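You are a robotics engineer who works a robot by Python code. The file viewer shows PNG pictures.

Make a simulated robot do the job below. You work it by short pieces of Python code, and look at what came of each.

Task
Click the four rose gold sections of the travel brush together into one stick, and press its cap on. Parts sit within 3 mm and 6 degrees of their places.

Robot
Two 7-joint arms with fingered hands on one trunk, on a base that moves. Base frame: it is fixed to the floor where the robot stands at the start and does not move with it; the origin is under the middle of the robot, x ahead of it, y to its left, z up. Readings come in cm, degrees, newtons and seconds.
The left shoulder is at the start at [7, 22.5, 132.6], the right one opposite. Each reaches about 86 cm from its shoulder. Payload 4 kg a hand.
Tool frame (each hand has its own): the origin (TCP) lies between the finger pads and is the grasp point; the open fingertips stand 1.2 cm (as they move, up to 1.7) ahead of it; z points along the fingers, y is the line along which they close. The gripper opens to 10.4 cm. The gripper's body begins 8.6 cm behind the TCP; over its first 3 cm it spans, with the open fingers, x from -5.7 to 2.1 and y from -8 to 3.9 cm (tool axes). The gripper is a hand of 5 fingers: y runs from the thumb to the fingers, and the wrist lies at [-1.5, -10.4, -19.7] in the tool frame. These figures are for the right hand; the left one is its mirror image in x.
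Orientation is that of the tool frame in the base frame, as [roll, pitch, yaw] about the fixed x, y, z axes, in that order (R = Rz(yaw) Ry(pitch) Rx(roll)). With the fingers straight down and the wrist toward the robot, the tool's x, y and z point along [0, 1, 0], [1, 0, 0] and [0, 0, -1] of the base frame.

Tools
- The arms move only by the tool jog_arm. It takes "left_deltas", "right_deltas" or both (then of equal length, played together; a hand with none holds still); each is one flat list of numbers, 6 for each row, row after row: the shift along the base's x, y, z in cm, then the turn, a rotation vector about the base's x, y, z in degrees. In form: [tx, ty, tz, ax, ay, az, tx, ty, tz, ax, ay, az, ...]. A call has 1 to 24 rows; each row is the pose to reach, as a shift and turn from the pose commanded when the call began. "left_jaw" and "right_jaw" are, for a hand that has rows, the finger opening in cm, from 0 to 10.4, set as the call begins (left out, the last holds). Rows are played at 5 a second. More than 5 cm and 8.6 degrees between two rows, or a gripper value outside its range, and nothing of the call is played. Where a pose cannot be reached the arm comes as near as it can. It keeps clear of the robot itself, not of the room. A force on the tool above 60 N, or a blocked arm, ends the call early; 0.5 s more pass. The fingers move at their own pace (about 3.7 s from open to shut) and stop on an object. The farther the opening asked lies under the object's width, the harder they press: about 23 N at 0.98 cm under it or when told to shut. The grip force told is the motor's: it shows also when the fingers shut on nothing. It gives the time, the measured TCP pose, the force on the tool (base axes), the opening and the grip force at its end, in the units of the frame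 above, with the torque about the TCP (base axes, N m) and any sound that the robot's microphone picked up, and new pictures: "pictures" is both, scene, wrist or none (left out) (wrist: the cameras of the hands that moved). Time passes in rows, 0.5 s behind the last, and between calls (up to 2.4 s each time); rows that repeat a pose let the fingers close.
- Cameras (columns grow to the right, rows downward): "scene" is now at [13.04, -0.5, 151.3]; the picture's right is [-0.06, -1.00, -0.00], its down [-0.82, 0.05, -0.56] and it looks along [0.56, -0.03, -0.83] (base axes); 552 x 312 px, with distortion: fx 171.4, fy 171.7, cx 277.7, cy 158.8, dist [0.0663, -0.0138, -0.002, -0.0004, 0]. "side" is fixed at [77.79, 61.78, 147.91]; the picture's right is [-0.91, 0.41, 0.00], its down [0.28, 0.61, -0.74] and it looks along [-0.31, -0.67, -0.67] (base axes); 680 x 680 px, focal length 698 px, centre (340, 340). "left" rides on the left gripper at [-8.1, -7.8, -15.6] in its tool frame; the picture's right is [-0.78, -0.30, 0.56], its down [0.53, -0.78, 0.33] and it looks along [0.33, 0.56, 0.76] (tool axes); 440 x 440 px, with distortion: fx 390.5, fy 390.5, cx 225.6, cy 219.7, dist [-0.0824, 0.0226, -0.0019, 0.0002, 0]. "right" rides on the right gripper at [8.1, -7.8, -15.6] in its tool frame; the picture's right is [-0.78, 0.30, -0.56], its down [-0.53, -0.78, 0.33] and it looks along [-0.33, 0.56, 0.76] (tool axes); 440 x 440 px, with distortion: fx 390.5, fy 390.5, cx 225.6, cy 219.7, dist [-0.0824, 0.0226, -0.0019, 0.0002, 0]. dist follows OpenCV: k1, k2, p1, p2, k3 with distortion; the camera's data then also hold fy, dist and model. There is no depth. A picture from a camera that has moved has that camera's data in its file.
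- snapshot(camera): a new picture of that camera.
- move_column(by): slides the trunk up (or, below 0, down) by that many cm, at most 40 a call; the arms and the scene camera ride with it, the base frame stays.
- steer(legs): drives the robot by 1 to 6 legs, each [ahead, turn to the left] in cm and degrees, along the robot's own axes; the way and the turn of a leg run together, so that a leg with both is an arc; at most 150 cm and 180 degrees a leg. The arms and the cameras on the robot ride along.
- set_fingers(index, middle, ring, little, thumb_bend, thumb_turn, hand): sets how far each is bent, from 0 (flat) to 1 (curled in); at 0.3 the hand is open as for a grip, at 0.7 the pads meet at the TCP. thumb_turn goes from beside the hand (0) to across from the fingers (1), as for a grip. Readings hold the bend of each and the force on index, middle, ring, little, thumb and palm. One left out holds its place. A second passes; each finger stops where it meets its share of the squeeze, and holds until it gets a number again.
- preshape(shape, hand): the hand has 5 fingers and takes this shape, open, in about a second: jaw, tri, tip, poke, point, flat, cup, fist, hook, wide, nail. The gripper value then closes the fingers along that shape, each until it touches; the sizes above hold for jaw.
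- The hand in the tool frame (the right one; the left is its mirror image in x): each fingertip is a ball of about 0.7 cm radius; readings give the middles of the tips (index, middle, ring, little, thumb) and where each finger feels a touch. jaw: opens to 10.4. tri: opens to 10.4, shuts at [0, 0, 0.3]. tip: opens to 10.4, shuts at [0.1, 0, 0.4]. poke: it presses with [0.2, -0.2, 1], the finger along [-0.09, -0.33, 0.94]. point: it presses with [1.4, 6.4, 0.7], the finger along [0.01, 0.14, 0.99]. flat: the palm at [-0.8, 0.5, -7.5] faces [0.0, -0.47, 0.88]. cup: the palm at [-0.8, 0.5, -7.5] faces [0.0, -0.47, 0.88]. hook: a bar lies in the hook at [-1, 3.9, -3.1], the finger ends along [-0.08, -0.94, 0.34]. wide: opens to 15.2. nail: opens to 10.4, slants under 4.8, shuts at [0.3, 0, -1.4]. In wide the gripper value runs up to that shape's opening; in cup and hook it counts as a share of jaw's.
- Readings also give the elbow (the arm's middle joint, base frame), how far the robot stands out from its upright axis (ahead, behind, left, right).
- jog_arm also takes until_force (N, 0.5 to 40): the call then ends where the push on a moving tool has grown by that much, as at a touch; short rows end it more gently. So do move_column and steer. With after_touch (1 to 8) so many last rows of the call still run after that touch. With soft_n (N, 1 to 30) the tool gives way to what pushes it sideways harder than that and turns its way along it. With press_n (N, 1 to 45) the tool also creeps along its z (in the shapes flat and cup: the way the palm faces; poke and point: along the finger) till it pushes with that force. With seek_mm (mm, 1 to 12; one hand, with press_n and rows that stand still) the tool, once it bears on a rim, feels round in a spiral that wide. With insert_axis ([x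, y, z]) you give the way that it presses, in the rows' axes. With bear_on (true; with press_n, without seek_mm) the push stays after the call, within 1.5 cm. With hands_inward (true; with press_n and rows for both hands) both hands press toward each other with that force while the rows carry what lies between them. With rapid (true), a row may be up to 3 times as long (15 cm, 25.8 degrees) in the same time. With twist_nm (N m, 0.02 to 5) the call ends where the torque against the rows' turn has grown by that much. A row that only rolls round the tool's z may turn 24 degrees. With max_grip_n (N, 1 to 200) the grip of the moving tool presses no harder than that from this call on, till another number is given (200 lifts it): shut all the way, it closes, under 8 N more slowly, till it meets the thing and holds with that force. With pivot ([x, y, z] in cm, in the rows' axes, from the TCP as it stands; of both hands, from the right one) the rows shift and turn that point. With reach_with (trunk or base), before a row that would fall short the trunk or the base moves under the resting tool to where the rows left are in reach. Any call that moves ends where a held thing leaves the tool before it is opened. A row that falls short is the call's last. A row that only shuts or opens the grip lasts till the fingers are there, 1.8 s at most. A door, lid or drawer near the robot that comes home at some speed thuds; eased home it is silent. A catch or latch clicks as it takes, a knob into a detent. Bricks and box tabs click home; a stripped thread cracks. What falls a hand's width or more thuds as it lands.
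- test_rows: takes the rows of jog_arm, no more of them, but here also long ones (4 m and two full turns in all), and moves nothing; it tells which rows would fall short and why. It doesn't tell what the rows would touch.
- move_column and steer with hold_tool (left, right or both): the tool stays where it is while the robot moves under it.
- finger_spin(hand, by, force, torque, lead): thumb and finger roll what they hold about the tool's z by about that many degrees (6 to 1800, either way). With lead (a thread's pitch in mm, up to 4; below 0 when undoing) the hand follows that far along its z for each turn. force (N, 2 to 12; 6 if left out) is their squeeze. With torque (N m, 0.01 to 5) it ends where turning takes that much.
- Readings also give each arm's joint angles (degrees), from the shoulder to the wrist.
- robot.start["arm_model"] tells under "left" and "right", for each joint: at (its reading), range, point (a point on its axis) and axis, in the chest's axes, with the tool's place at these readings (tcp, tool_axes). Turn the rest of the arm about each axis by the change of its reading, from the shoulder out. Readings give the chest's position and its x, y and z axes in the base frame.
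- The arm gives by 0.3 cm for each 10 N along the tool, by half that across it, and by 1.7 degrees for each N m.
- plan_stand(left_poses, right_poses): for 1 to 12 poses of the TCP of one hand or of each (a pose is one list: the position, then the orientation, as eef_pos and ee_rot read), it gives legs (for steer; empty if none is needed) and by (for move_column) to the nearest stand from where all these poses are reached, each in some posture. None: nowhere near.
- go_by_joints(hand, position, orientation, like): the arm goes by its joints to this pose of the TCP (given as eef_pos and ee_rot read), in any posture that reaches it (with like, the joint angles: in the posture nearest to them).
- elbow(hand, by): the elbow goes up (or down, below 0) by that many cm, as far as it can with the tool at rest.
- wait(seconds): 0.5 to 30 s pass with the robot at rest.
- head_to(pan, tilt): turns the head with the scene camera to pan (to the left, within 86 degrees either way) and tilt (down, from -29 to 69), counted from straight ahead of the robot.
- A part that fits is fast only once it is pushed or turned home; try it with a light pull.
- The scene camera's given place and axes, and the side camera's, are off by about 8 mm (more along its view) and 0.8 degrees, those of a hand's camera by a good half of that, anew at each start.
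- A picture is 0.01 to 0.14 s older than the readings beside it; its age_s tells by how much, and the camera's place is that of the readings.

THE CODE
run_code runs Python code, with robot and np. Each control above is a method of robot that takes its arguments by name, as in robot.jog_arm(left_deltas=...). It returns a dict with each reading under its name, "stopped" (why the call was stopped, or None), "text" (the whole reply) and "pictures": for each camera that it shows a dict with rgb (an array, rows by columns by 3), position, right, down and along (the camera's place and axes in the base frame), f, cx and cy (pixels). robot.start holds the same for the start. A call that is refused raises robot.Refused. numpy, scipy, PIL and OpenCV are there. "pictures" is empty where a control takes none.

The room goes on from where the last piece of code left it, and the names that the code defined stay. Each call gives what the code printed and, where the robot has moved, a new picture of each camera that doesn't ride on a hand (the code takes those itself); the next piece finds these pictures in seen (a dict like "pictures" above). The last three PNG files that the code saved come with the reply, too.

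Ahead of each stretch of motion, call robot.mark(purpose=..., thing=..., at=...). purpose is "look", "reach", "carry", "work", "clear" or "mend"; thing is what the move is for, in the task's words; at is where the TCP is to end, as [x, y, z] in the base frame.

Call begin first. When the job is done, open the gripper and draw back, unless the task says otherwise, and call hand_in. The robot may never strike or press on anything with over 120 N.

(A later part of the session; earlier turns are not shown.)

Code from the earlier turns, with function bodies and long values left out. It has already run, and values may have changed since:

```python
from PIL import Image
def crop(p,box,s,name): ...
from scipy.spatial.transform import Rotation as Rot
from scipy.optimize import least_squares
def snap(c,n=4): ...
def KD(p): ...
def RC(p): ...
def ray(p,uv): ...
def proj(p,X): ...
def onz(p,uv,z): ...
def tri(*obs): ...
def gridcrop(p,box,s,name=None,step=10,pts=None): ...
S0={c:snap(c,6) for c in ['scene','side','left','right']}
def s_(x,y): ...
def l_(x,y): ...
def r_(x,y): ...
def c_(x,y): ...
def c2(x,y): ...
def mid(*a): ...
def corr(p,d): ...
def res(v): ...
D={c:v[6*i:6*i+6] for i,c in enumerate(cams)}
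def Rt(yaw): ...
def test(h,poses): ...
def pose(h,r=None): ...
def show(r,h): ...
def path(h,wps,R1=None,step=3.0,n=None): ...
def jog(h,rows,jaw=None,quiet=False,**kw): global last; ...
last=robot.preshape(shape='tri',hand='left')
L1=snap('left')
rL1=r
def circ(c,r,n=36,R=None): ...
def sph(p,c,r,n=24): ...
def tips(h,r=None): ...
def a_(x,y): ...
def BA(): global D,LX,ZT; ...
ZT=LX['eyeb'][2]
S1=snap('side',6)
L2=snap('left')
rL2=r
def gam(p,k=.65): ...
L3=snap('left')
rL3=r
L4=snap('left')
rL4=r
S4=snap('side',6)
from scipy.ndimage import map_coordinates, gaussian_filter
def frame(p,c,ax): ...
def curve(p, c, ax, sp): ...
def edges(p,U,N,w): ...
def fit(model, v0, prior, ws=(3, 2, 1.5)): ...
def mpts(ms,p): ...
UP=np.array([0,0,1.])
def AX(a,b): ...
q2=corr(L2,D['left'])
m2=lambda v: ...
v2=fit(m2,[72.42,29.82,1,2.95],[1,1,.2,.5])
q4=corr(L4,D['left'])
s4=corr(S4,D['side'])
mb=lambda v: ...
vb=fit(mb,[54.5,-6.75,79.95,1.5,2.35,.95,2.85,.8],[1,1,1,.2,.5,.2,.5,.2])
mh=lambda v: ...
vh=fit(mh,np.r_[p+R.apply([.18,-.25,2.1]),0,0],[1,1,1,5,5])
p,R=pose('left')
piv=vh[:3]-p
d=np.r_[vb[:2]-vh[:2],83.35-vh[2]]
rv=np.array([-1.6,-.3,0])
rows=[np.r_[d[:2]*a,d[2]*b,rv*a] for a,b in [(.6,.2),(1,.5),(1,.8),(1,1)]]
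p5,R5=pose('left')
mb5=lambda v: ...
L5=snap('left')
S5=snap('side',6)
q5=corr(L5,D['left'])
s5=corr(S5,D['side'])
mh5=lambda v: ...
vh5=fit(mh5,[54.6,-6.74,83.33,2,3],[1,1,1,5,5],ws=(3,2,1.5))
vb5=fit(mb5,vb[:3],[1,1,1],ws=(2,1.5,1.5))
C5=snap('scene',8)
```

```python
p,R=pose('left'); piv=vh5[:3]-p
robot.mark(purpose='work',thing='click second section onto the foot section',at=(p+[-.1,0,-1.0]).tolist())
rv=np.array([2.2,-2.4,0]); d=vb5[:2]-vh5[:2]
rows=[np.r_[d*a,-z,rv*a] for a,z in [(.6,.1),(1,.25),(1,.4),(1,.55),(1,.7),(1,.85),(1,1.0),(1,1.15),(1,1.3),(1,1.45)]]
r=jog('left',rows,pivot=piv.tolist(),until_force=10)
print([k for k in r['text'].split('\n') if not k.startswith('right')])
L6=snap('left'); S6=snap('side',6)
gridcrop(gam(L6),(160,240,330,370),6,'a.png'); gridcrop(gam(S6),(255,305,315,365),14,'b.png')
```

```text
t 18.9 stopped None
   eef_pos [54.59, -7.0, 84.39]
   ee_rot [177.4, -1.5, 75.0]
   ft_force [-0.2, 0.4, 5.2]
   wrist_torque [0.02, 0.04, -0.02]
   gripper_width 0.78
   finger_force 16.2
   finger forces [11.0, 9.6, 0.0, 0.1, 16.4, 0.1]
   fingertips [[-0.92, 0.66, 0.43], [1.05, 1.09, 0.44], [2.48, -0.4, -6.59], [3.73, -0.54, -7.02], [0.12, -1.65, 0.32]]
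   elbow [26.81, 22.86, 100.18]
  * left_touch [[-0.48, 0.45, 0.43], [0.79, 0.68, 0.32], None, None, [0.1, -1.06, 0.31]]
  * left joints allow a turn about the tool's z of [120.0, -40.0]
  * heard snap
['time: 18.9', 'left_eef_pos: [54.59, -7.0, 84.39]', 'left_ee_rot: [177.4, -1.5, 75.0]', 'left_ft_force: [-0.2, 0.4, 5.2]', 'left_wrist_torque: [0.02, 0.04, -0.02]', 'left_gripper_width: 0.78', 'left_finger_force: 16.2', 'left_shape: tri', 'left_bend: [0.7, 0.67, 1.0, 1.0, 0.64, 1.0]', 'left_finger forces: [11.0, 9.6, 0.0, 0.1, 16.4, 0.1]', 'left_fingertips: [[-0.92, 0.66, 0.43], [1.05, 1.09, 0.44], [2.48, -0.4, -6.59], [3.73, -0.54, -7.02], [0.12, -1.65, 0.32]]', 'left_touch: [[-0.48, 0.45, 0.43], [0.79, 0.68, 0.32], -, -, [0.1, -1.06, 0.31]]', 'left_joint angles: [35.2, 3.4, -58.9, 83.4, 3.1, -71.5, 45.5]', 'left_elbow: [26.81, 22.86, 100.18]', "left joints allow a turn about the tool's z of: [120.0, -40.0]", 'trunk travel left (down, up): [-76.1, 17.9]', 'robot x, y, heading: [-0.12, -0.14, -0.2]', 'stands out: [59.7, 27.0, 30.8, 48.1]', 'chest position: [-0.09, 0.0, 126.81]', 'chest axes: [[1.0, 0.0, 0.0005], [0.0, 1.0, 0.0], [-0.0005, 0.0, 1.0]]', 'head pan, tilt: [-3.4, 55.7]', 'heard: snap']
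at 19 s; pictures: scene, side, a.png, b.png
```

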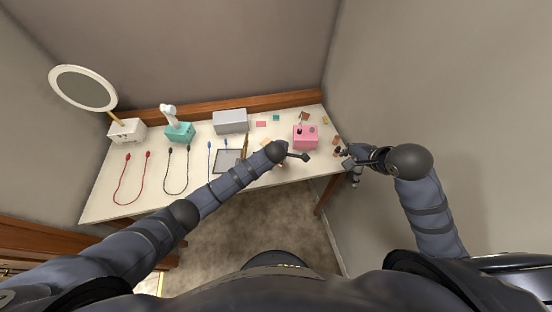

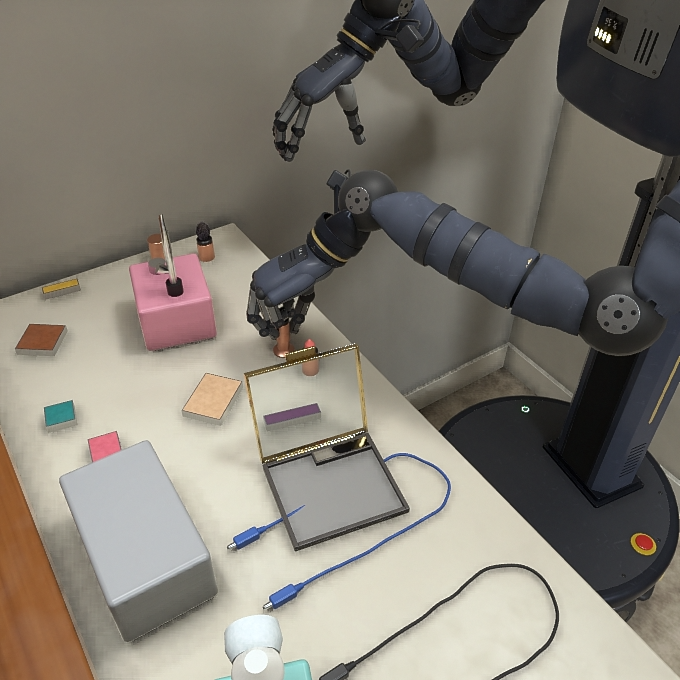

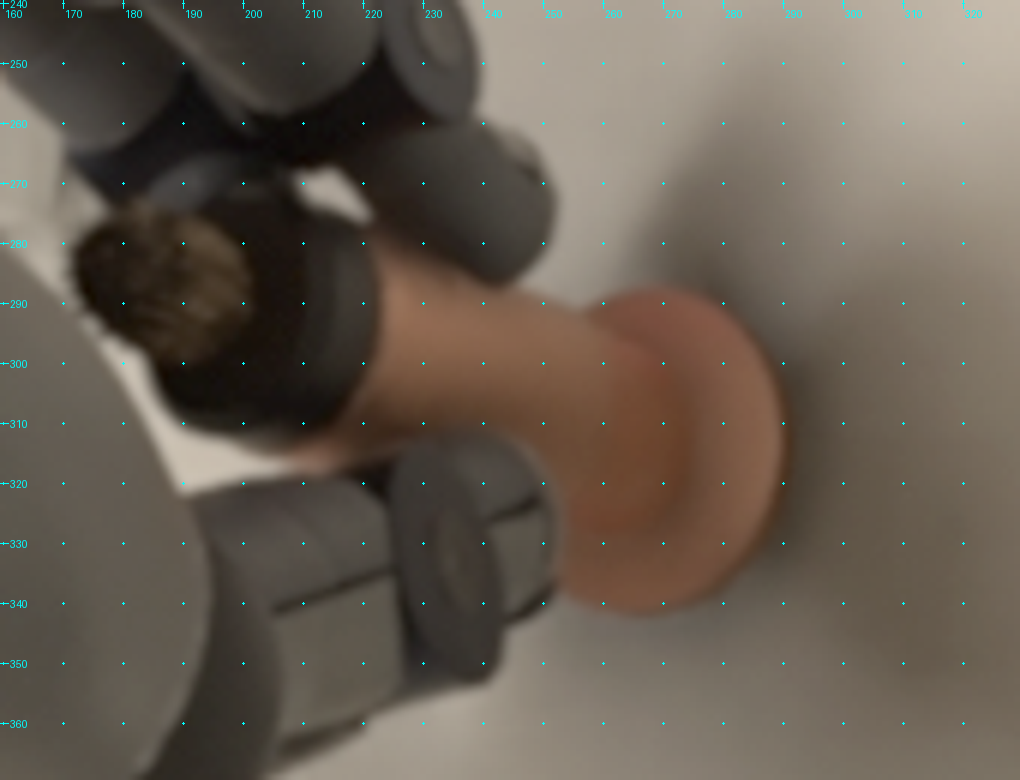

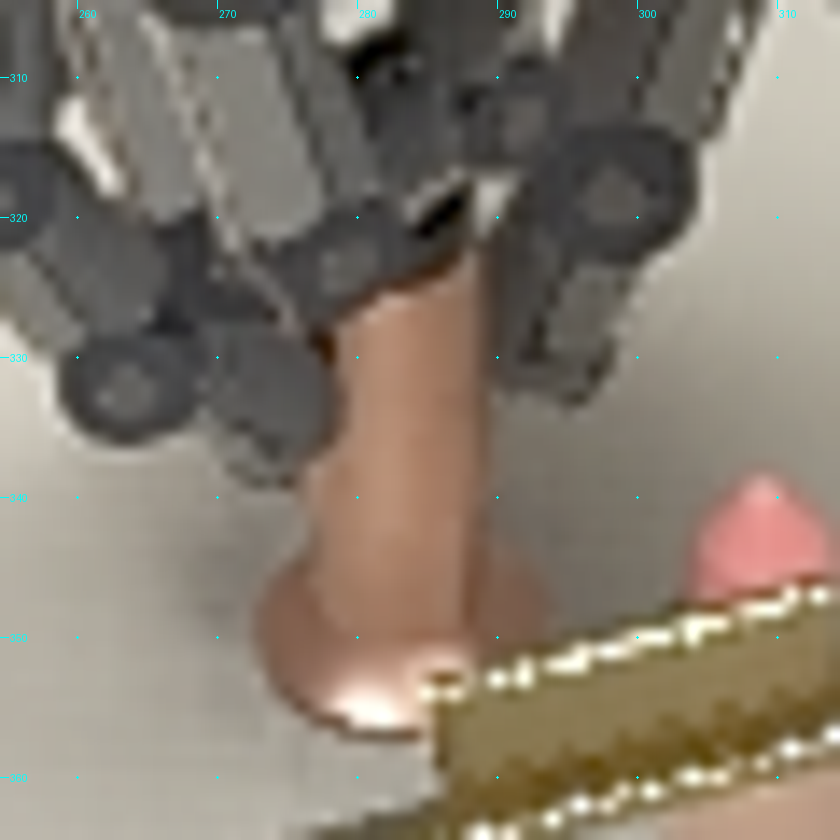

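```python
p,R=pose('left')
robot.mark(purpose='work',thing='light pull on the clicked section',at=(p+[0,0,.45]).tolist())
r=jog('left',[[0,0,.4,0,0,0],[0,0,.75,0,0,0]],until_force=8)
L7=snap('left'); S7=snap('side',6)
def pair(a,b,box,s,name): Image.fromarray(np.hstack([np.array(gridcrop(gam(x),box,s)) for x in (a,b)])).save(name)
pair(L6,L7,(160,250,310,360),5,'a.png'); pair(S6,S7,(260,310,310,365),12,'b.png')
```

```text
t 19.8 stopped None
   eef_pos [54.5, -6.91, 84.62]
   ee_rot [177.7, -1.4, 75.0]
   ft_force [0.1, -0.1, 0.0]
   wrist_torque [0.03, 0.04, 0.0]
   gripper_width 0.78
   finger_force 16.2
   finger forces [12.2, 10.7, 0.0, 0.0, 15.7, 0.0]
   fingertips [[-0.97, 0.82, 0.33], [1.05, 1.03, 0.4], [2.48, -0.4, -6.59], [3.73, -0.54, -7.02], [0.0, -1.62, 0.36]]
   elbow [27.1, 22.97, 100.45]
  * left_touch [[-0.47, 0.57, 0.41], [0.71, 0.65, 0.49], None, None, [-0.11, -1.1, 0.27]]
  * left joints allow a turn about the tool's z of [120.0, -40.0]
at 20 s; pictures: scene, side, a.png, b.png
```

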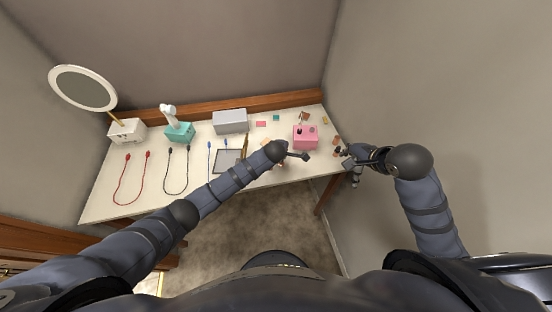

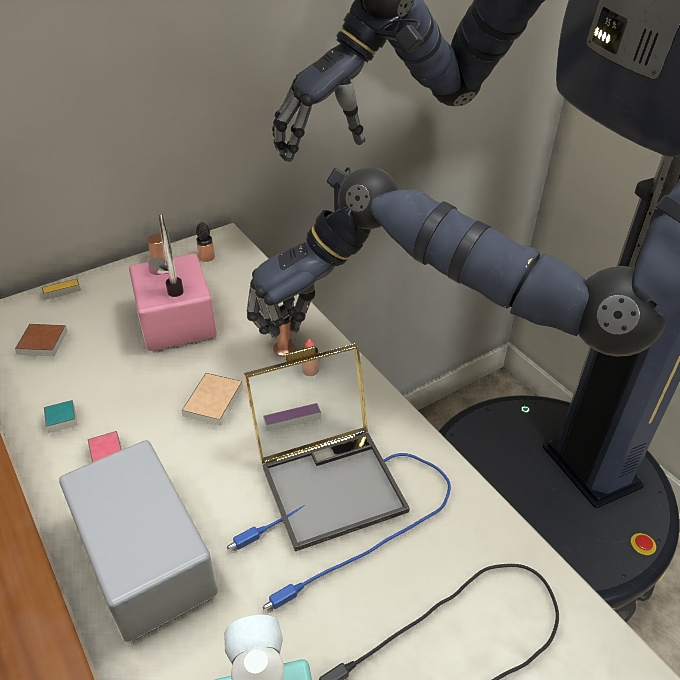

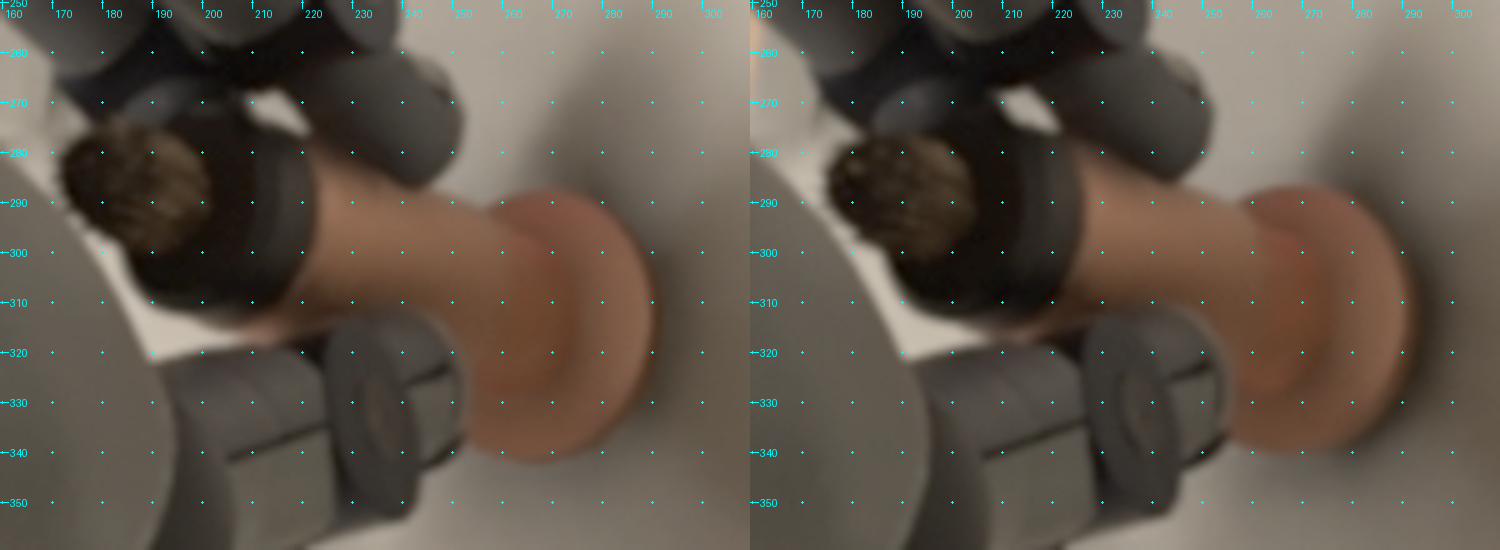

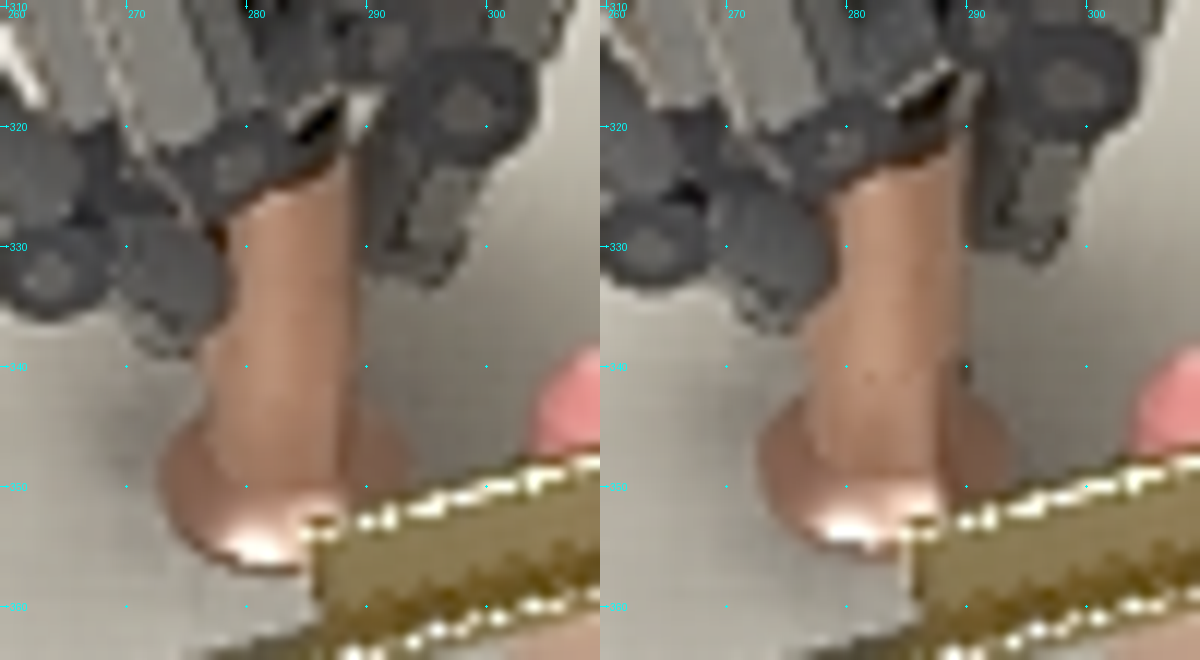

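```python
r=jog('left',[[0,0,-.22,0,0,0],[.04,0,-.42,0,0,0]],until_force=3,quiet=True); print(r['left_eef_pos'],r['left_ft_force'],r['stopped'])
p,R=pose('left')
robot.mark(purpose='clear',thing='second brush section (brown tip)',at=(p+[0,0,.3]).tolist())
r=jog('left',[[0,0,0,0,0,0]],jaw=4.6,quiet=True); print(r['time'],r['left_gripper_width'],r.get('heard'))
SP=onz(corr(S1,D['side']),(310,369.6),ZT); print(SP)
robot.mark(purpose='reach',thing='third brush section (pink tip)',at=(SP+[0,0,2.1]).tolist())
r=jog('left',path('left',[p+[0,.1,2.5],p+[-.3,1.5,5],SP+[.2,-1.2,9.3],SP+[0,0,7.6]],Rt(0),n=9))
L8=snap('left'); S8=snap('side',6); q8=corr(L8,D['left']); s8=corr(S8,D['side'])
pts=np.vstack([circ(SP,1.15),circ(SP+[0,0,3.1],1.15),circ(vb[:3],1.5),circ(vb[:3]+[0,0,5.35],1)])
gridcrop(gam(L8),(180,200,380,370),5.5,'a.png',pts=proj(q8,pts)); gridcrop(gam(S8),(260,300,335,385),11,'b.png',pts=proj(s8,pts))
```

```text
[54.47, -6.98, 84.53] [1.1, 0.7, 2.3] None
22.4 4.68 None
[52.67 -1.37 80.03]
t 24.6 stopped None
   eef_pos [52.62, -1.33, 87.55]
   ee_rot [179.9, 0.0, 89.7]
   ft_force [-0.1, 0.9, 0.4]
   wrist_torque [0.03, -0.01, -0.01]
   gripper_width 4.69
   finger_force 0.0
   finger forces [0.0, 0.0, 0.0, 0.0, 0.0, 0.0]
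   fingertips [[-0.96, 3.05, 0.41], [0.83, 2.94, 0.42], [2.56, -0.7, -5.6], [3.55, -0.81, -6.28], [-0.04, -3.07, 0.32]]
   elbow [25.69, 25.36, 99.39]
  * left joints allow a turn about the tool's z of [170.0, -50.0]
at 25 s; pictures: scene, side, a.png, b.png
```

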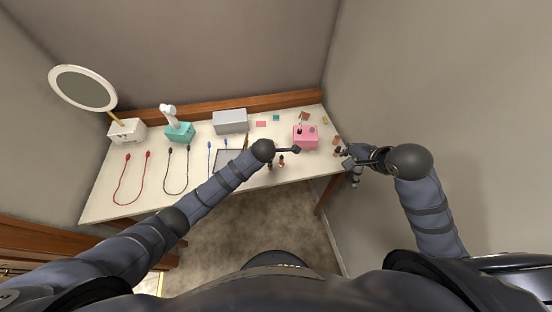

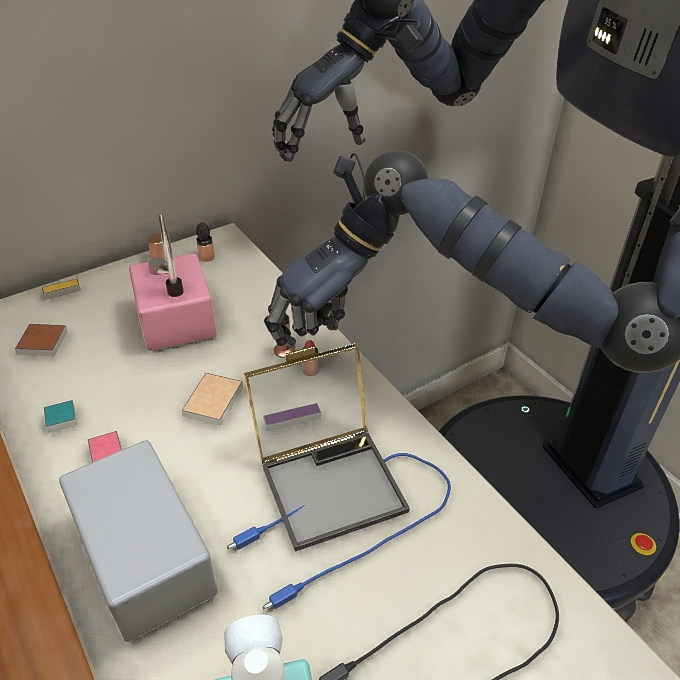

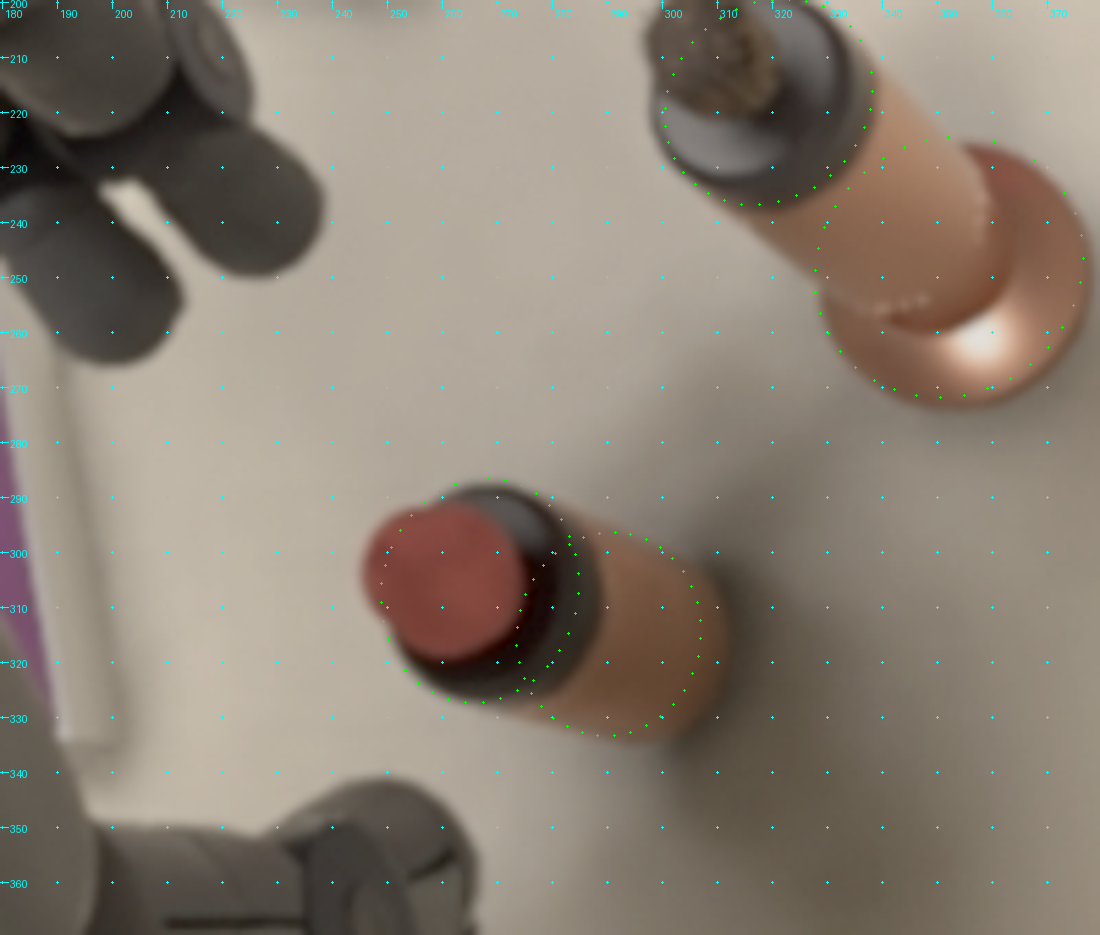

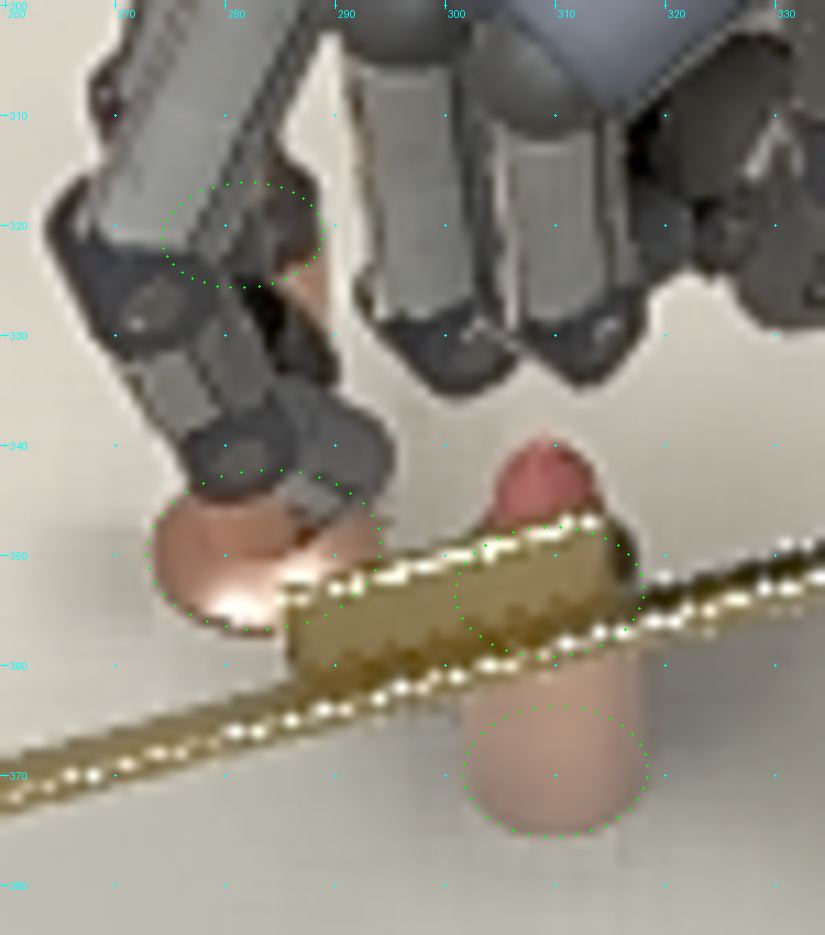

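```python
ms=lambda v:[(q8,v[:3],UP,s) for s in [('arc',0,v[3],-80,80),('side',v[3],.1,2.4,1),('side',v[3],.1,2.4,-1),('arc',v[4],v[3],-60,60),('arc',v[5],v[6],-130,-95),('arc',v[5],v[6],95,125)]]+[(s8,v[:3],UP,s) for s in [('arc',0,v[3],-90,90),('side',v[3],.1,1.5,1),('side',v[3],.1,1.5,-1)]]
vs=fit(ms,[52.55,-1.6,79.9,1.15,3.1,3.6,1.0],[1,1,1,.2,.5,.5,.2])
mk=lambda v:[(q8,v[:3],UP,s) for s in [('arc',0.05,1.5,-100,120),('arc',v[3],1,-60,60),('side',1,2.6,4.8,1),('side',1,2.6,4.8,-1)]]+[(s8,v[:3],UP,s) for s in [('arc',0.05,1.5,-100,10)]]
vk=fit(mk,[54.45,-6.7,79.9,5.35],[1,1,1,.5])
gridcrop(gam(L8),(230,180,390,345),6,'a.png',pts=mpts(ms(vs)+mk(vk),q8))
p,R=pose('left'); print(L8['position'],p+R.apply([-8.1,-7.8,-15.6]))
def cam2tcp(P,h):
    sx=-1 if h=='left' else 1
    p0,R0=pose(h,robot.start); Rc0=RC(S0[h]); Rtc=R0.as_matrix().T@Rc0; t=R0.inv().apply(S0[h]['position']-p0)
    Rm=RC(P)@Rtc.T; return P['position']-Rm@t, Rot.from_matrix(Rm)
for P_,r_0 in [(L1,rL1),(L2,rL2),(L3,rL3),(L4,rL4),(L8,last)]:
    a,b=cam2tcp(P_,'left'); print(a,b.as_euler('xyz',degrees=True),r_0['left_eef_pos'],r_0['left_ee_rot'])
```

```text
fit [52.52 -1.51 79.74  1.13  3.17  3.69  1.09] sd [0.01 0.01 0.03 0.01 0.03 0.15 0.04] rms px 0.44
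fit [54.38 -6.7  79.9   5.41] sd [0.02 0.01 0.04 0.04] rms px 0.61
[ 44.7   -9.45 103.26] [ 44.75  -9.39 103.14]
[69.54 28.96 89.78] [-179.95    0.1    82.03] [69.44, 28.92, 89.85] [-179.6, 0.0, 82.0]
[72.49 29.86 82.09] [179.81   0.14  82.03] [72.56, 29.86, 82.22] [179.9, 0.1, 82.1]
[72.39 29.91 81.98] [179.69   0.05  82.08] [72.53, 29.84, 82.1] [179.8, 0.1, 82.1]
[54.74 -6.62 87.85] [179.9   -0.09  75.05] [54.8, -6.68, 88.09] [-179.9, 0.0, 75.1]
[52.52 -1.42 87.52] [179.78   0.09  89.66] [52.62, -1.33, 87.55] [179.9, 0.0, 89.7]
at 25 s; pictures: a.png
```

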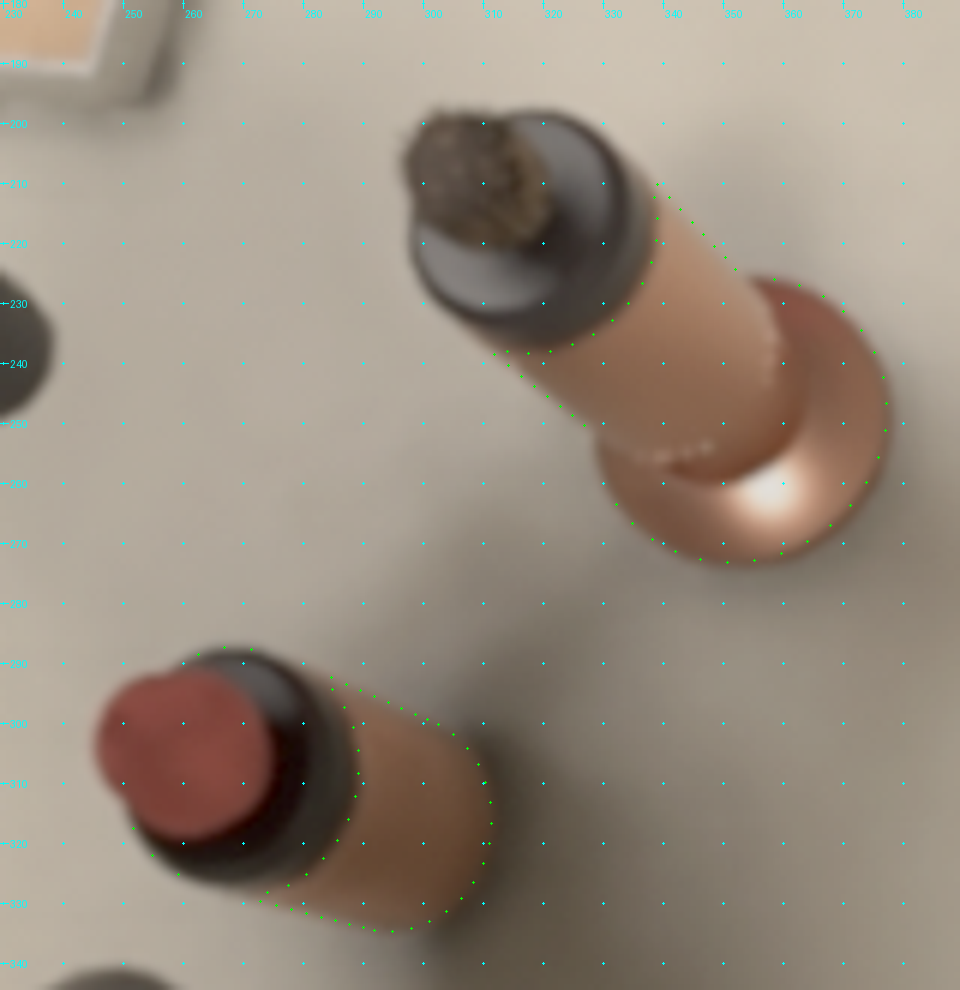

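```python
p,R=pose('left')
r=jog('left',path('left',[p+[.03,-.1,-2.5],p+[.03,-.1,-5.55]],n=5),until_force=4,quiet=True); print(r['left_eef_pos'],r['stopped'])
L9=snap('left')
r=jog('left',[[0,0,0,0,0,0]],jaw=0,max_grip_n=13)
L10=snap('left')
pair(L9,L10,(160,230,290,350),6,'a.png')
```

```text
[52.6, -1.51, 82.13] None
t 29.5 stopped None
   eef_pos [52.61, -1.53, 82.13]
   ee_rot [179.8, 0.2, 89.7]
   ft_force [-0.1, 0.0, 0.9]
   wrist_torque [-0.06, 0.0, -0.03]
   gripper_width 1.4
   finger_force 9.5
   finger forces [5.7, 4.3, 0.0, 0.1, 9.6, 0.0]
   fingertips [[-0.87, 1.01, 0.41], [0.98, 1.3, 0.37], [2.54, -0.69, -6.14], [3.67, -0.72, -6.57], [-0.05, -1.77, 0.29]]
   elbow [24.26, 25.22, 98.5]
  * left_mean force [-0.04, 0.1, 0.26]
  * left_touch [[-0.54, 0.75, 0.3], [0.73, 0.77, 0.32], None, None, [-0.01, -1.16, 0.34]]
  * right_mean force [0.13, 0.14, 0.14]
  * left joints allow a turn about the tool's z of [150.0, -40.0]
at 29 s; pictures: scene, side, a.png
```

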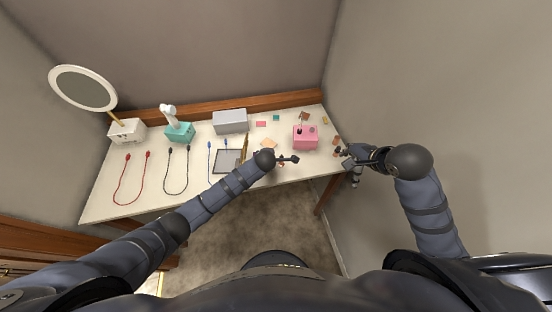

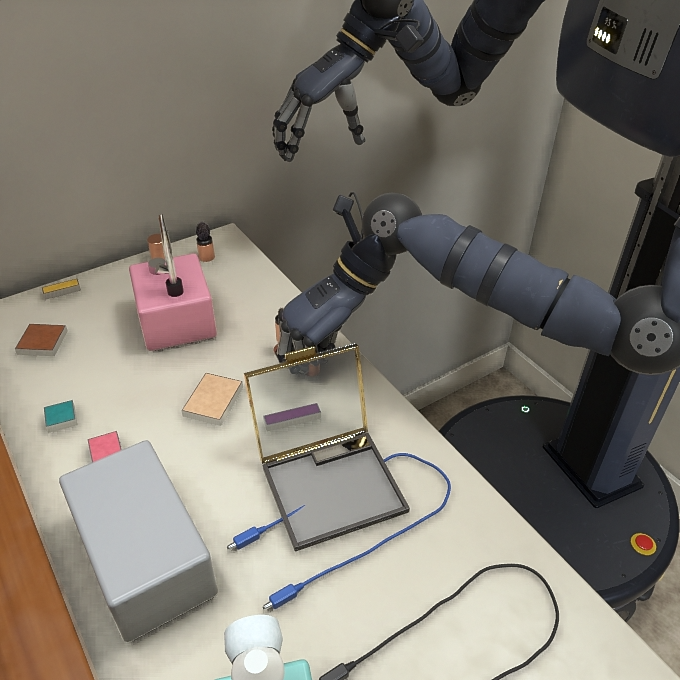

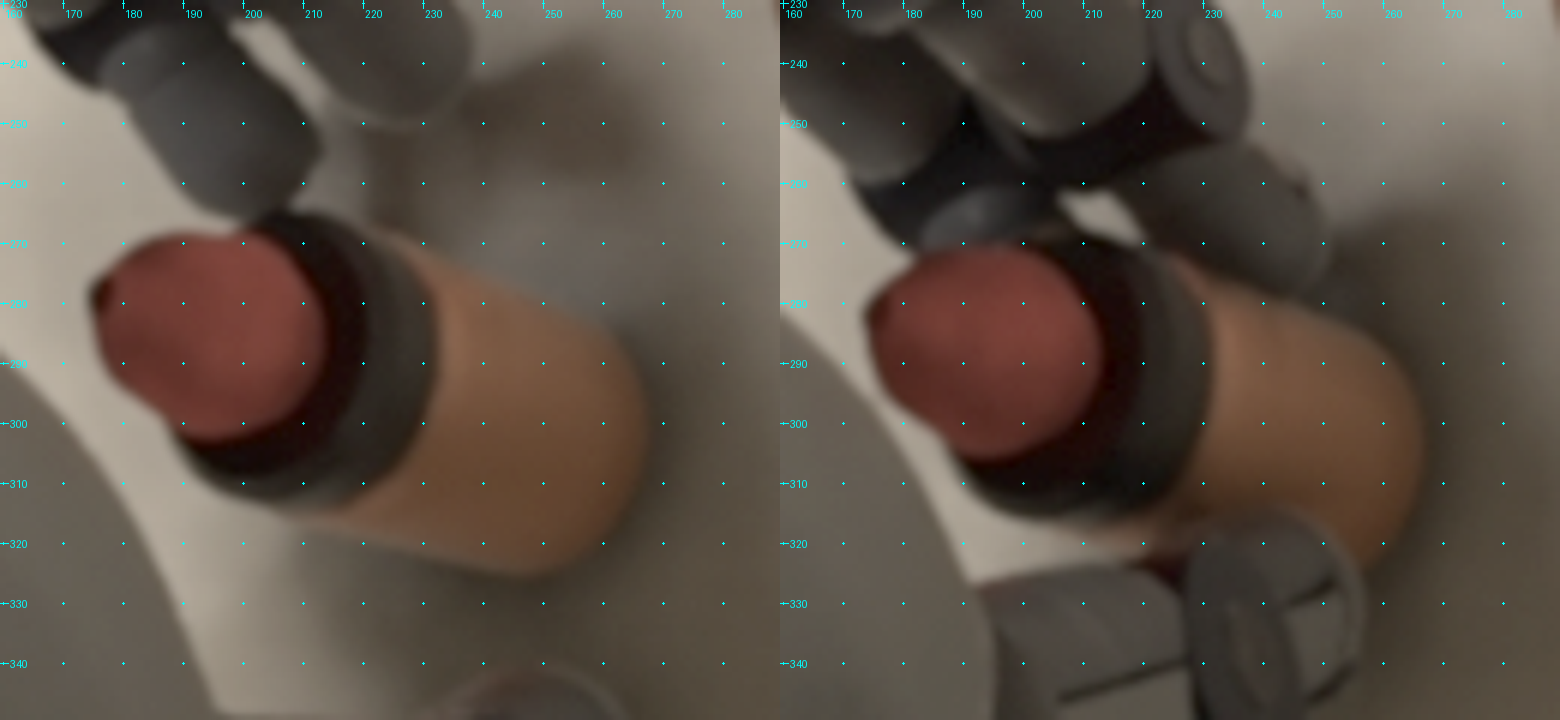

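```python
q9=corr(L9,D['left'])
m9=lambda v:[(q9,np.r_[v[:2],79.87],UP,s) for s in [('arc',0,v[2],-80,80),('side',v[2],.1,2.4,1),('side',v[2],.1,2.4,-1),('arc',v[3],v[2],-50,50)]]
v9=fit(m9,[52.5,-1.55,1.14,3.12],[1,1,.2,.5])
p,R=pose('left'); H=np.array([54.42,-6.7,90.5])-Rt(-8).apply([.1,-.2,0])
robot.mark(purpose='carry',thing='third brush section (pink tip)',at=(H-[0,0,2.2]).tolist())
r=jog('left',path('left',[p+[0,0,4],p+[.4,-.8,8],H+[-.5,1.5,.6],H],Rt(-8),n=11))
L11=snap('left'); S11=snap('side',6); qa=corr(L11,D['left']); sa=corr(S11,D['side'])
p,R=pose('left')
mh=lambda v:[(qa,v[:3],AX(*v[3:5]),s) for s in [('arc',0,v9[2],-45,80),('arc',v9[3],v9[2],-50,50)]]+[(sa,v[:3],AX(*v[3:5]),s) for s in [('arc',0,v9[2],-55,90)]]
vh=fit(mh,np.r_[p+R.apply([.15,-.2,2.25]),0,0],[1,1,1,5,5],ws=(4,3,2,1.5))
mk=lambda v:[(qa,v[:3]-[0,0,5.4],UP,s) for s in [('arc',0.05,1.5,-100,100),('arc',5.4,1,-60,60)]]+[(sa,v[:3]-[0,0,5.4],UP,s) for s in [('arc',0.05,1.5,-100,10),('arc',5.4,1,-60,60),('side',1,2.6,5,1),('side',1,2.6,5,-1)]]
vk=fit(mk,[54.42,-6.7,85.33],[1,1,1])
gridcrop(gam(L11),(160,240,350,370),6,'a.png',pts=mpts(mh(vh)+mk(vk),qa)); gridcrop(gam(S11),(255,280,315,365),11,'b.png',pts=mpts(mh(vh)+mk(vk),sa))
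```

```text
fit [52.66 -1.55  1.15  3.14] sd [0.01 0.01 0.01 0.02] rms px 0.3
t 32.1 stopped None
   eef_pos [54.72, -7.03, 90.51]
   ee_rot [-179.6, 0.0, 82.2]
   ft_force [0.5, -0.2, -0.1]
   wrist_torque [0.01, 0.0, 0.02]
   gripper_width 1.35
   finger_force 9.4
   finger forces [5.5, 4.4, 0.1, 0.0, 9.3, 0.0]
   fingertips [[-0.87, 1.01, 0.41], [0.76, 1.27, 0.37], [2.47, -0.47, -6.52], [3.67, -0.59, -7.11], [-0.05, -1.77, 0.29]]
   elbow [28.65, 21.19, 101.62]
  * left_touch [[-0.65, 0.72, 0.35], [0.58, 0.86, 0.42], None, None, [0.06, -1.17, 0.28]]
  * left joints allow a turn about the tool's z of [130.0, -40.0]
fit [54.43 -6.74 88.1   1.68 -0.99] sd [0.02 0.01 0.02 0.31 0.28] rms px 0.4
fit [54.41 -6.66 85.4 ] sd [0.01 0.01 0.02] rms px 0.47
at 32 s; pictures: scene, side, a.png, b.png
```

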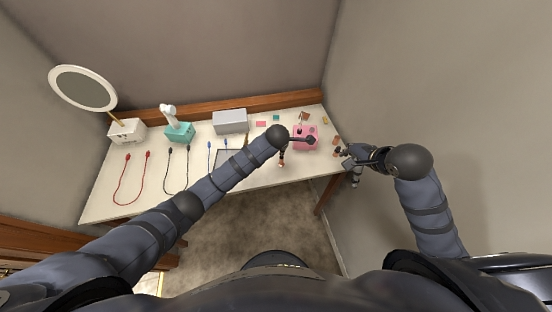

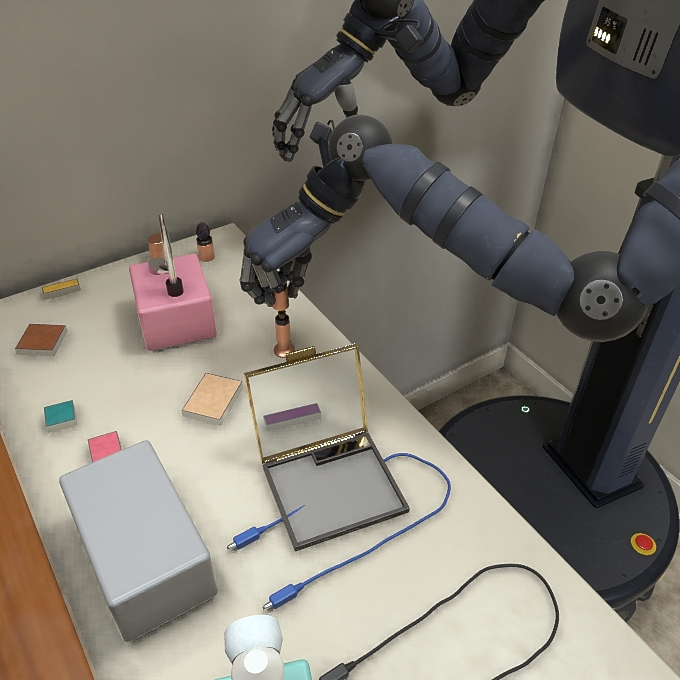

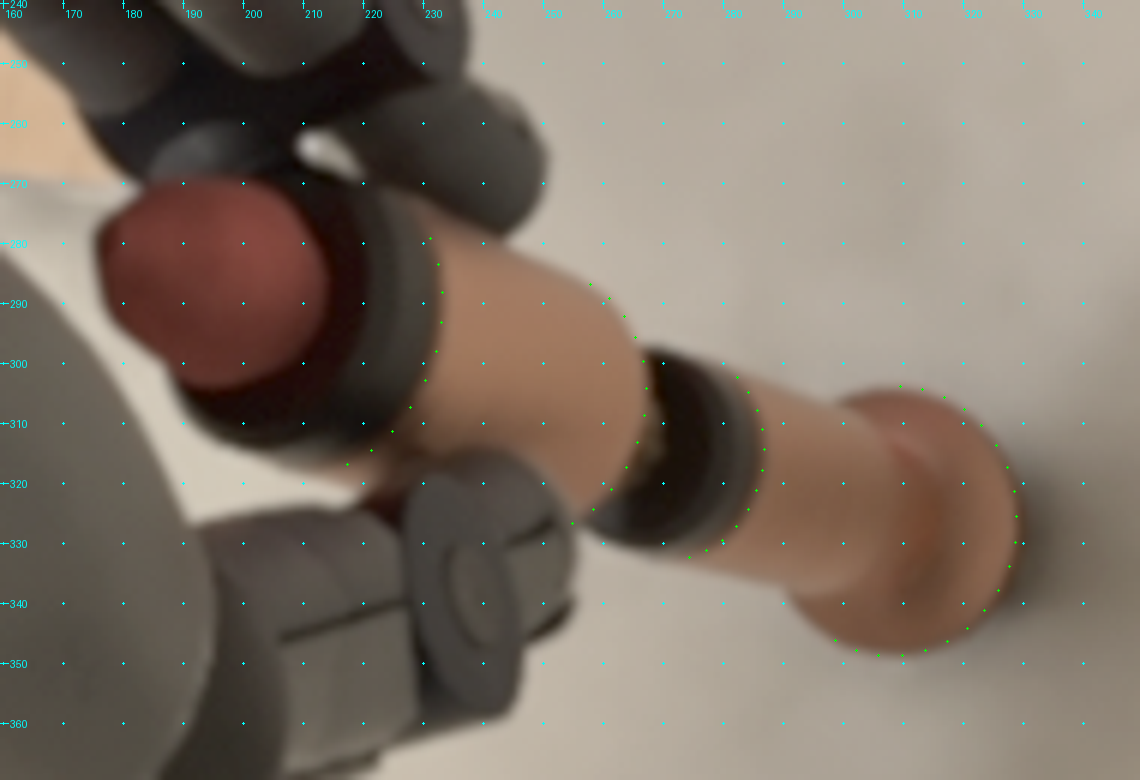

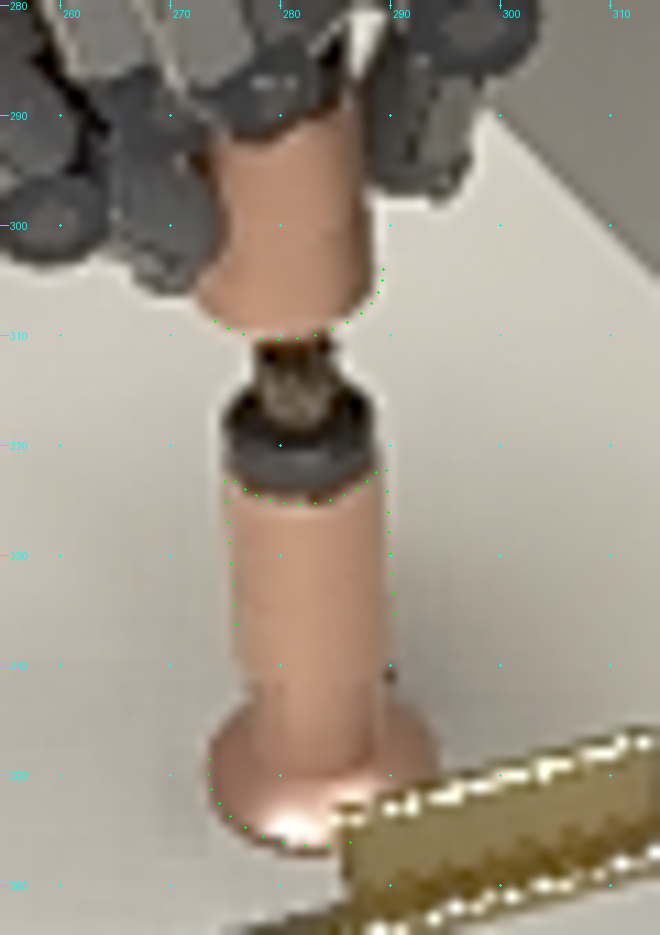

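```python
p,R=pose('left'); piv=vh[:3]-p
d=np.array([-.06,.08,86.5-vh[2]]); rv=np.array([-.7,-1.2,0])
r=jog('left',[np.r_[d[:2]*a,d[2]*b,rv*a] for a,b in [(.7,.3),(1,.7),(1,1)]],pivot=piv.tolist(),until_force=3)
L12=snap('left'); S12=snap('side',6); qa=corr(L12,D['left']); sa=corr(S12,D['side'])
vh=fit(mh,np.r_[vh[:3]+d,.5,-.3],[1,1,1,5,5],ws=(3,2,1.5))
vk=fit(mk,vk,[1,1,1],ws=(2,1.5))
gridcrop(gam(L12),(160,240,350,370),6,'a.png',pts=mpts(mh(vh)+mk(vk),qa)); gridcrop(gam(S12),(255,280,315,365),11,'b.png',pts=mpts(mh(vh)+mk(vk),sa))
```

```text
t 33.1 stopped None
   eef_pos [54.66, -6.97, 88.9]
   ee_rot [178.8, 0.4, 82.2]
   ft_force [-0.3, 0.5, 0.2]
   wrist_torque [-0.04, 0.01, 0.03]
   gripper_width 1.27
   finger_force 8.9
   finger forces [5.5, 3.8, 0.0, 0.0, 8.7, 0.0]
   fingertips [[-0.87, 1.01, 0.41], [0.77, 1.19, 0.43], [2.54, -0.4, -6.45], [3.67, -0.59, -7.11], [-0.12, -1.78, 0.25]]
   elbow [28.16, 21.9, 101.3]
  * left_touch [[-0.65, 0.7, 0.38], [0.59, 0.76, 0.4], None, None, [-0.17, -1.33, 0.31]]
  * left joints allow a turn about the tool's z of [130.0, -40.0]
fit [54.44 -6.67 86.67 -0.66 -0.55] sd [0.02 0.01 0.02 0.29 0.27] rms px 0.45
fit [54.45 -6.62 85.45] sd [0.01 0.01 0.02] rms px 0.48
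at 33 s; pictures: scene, side, a.png, b.png
```

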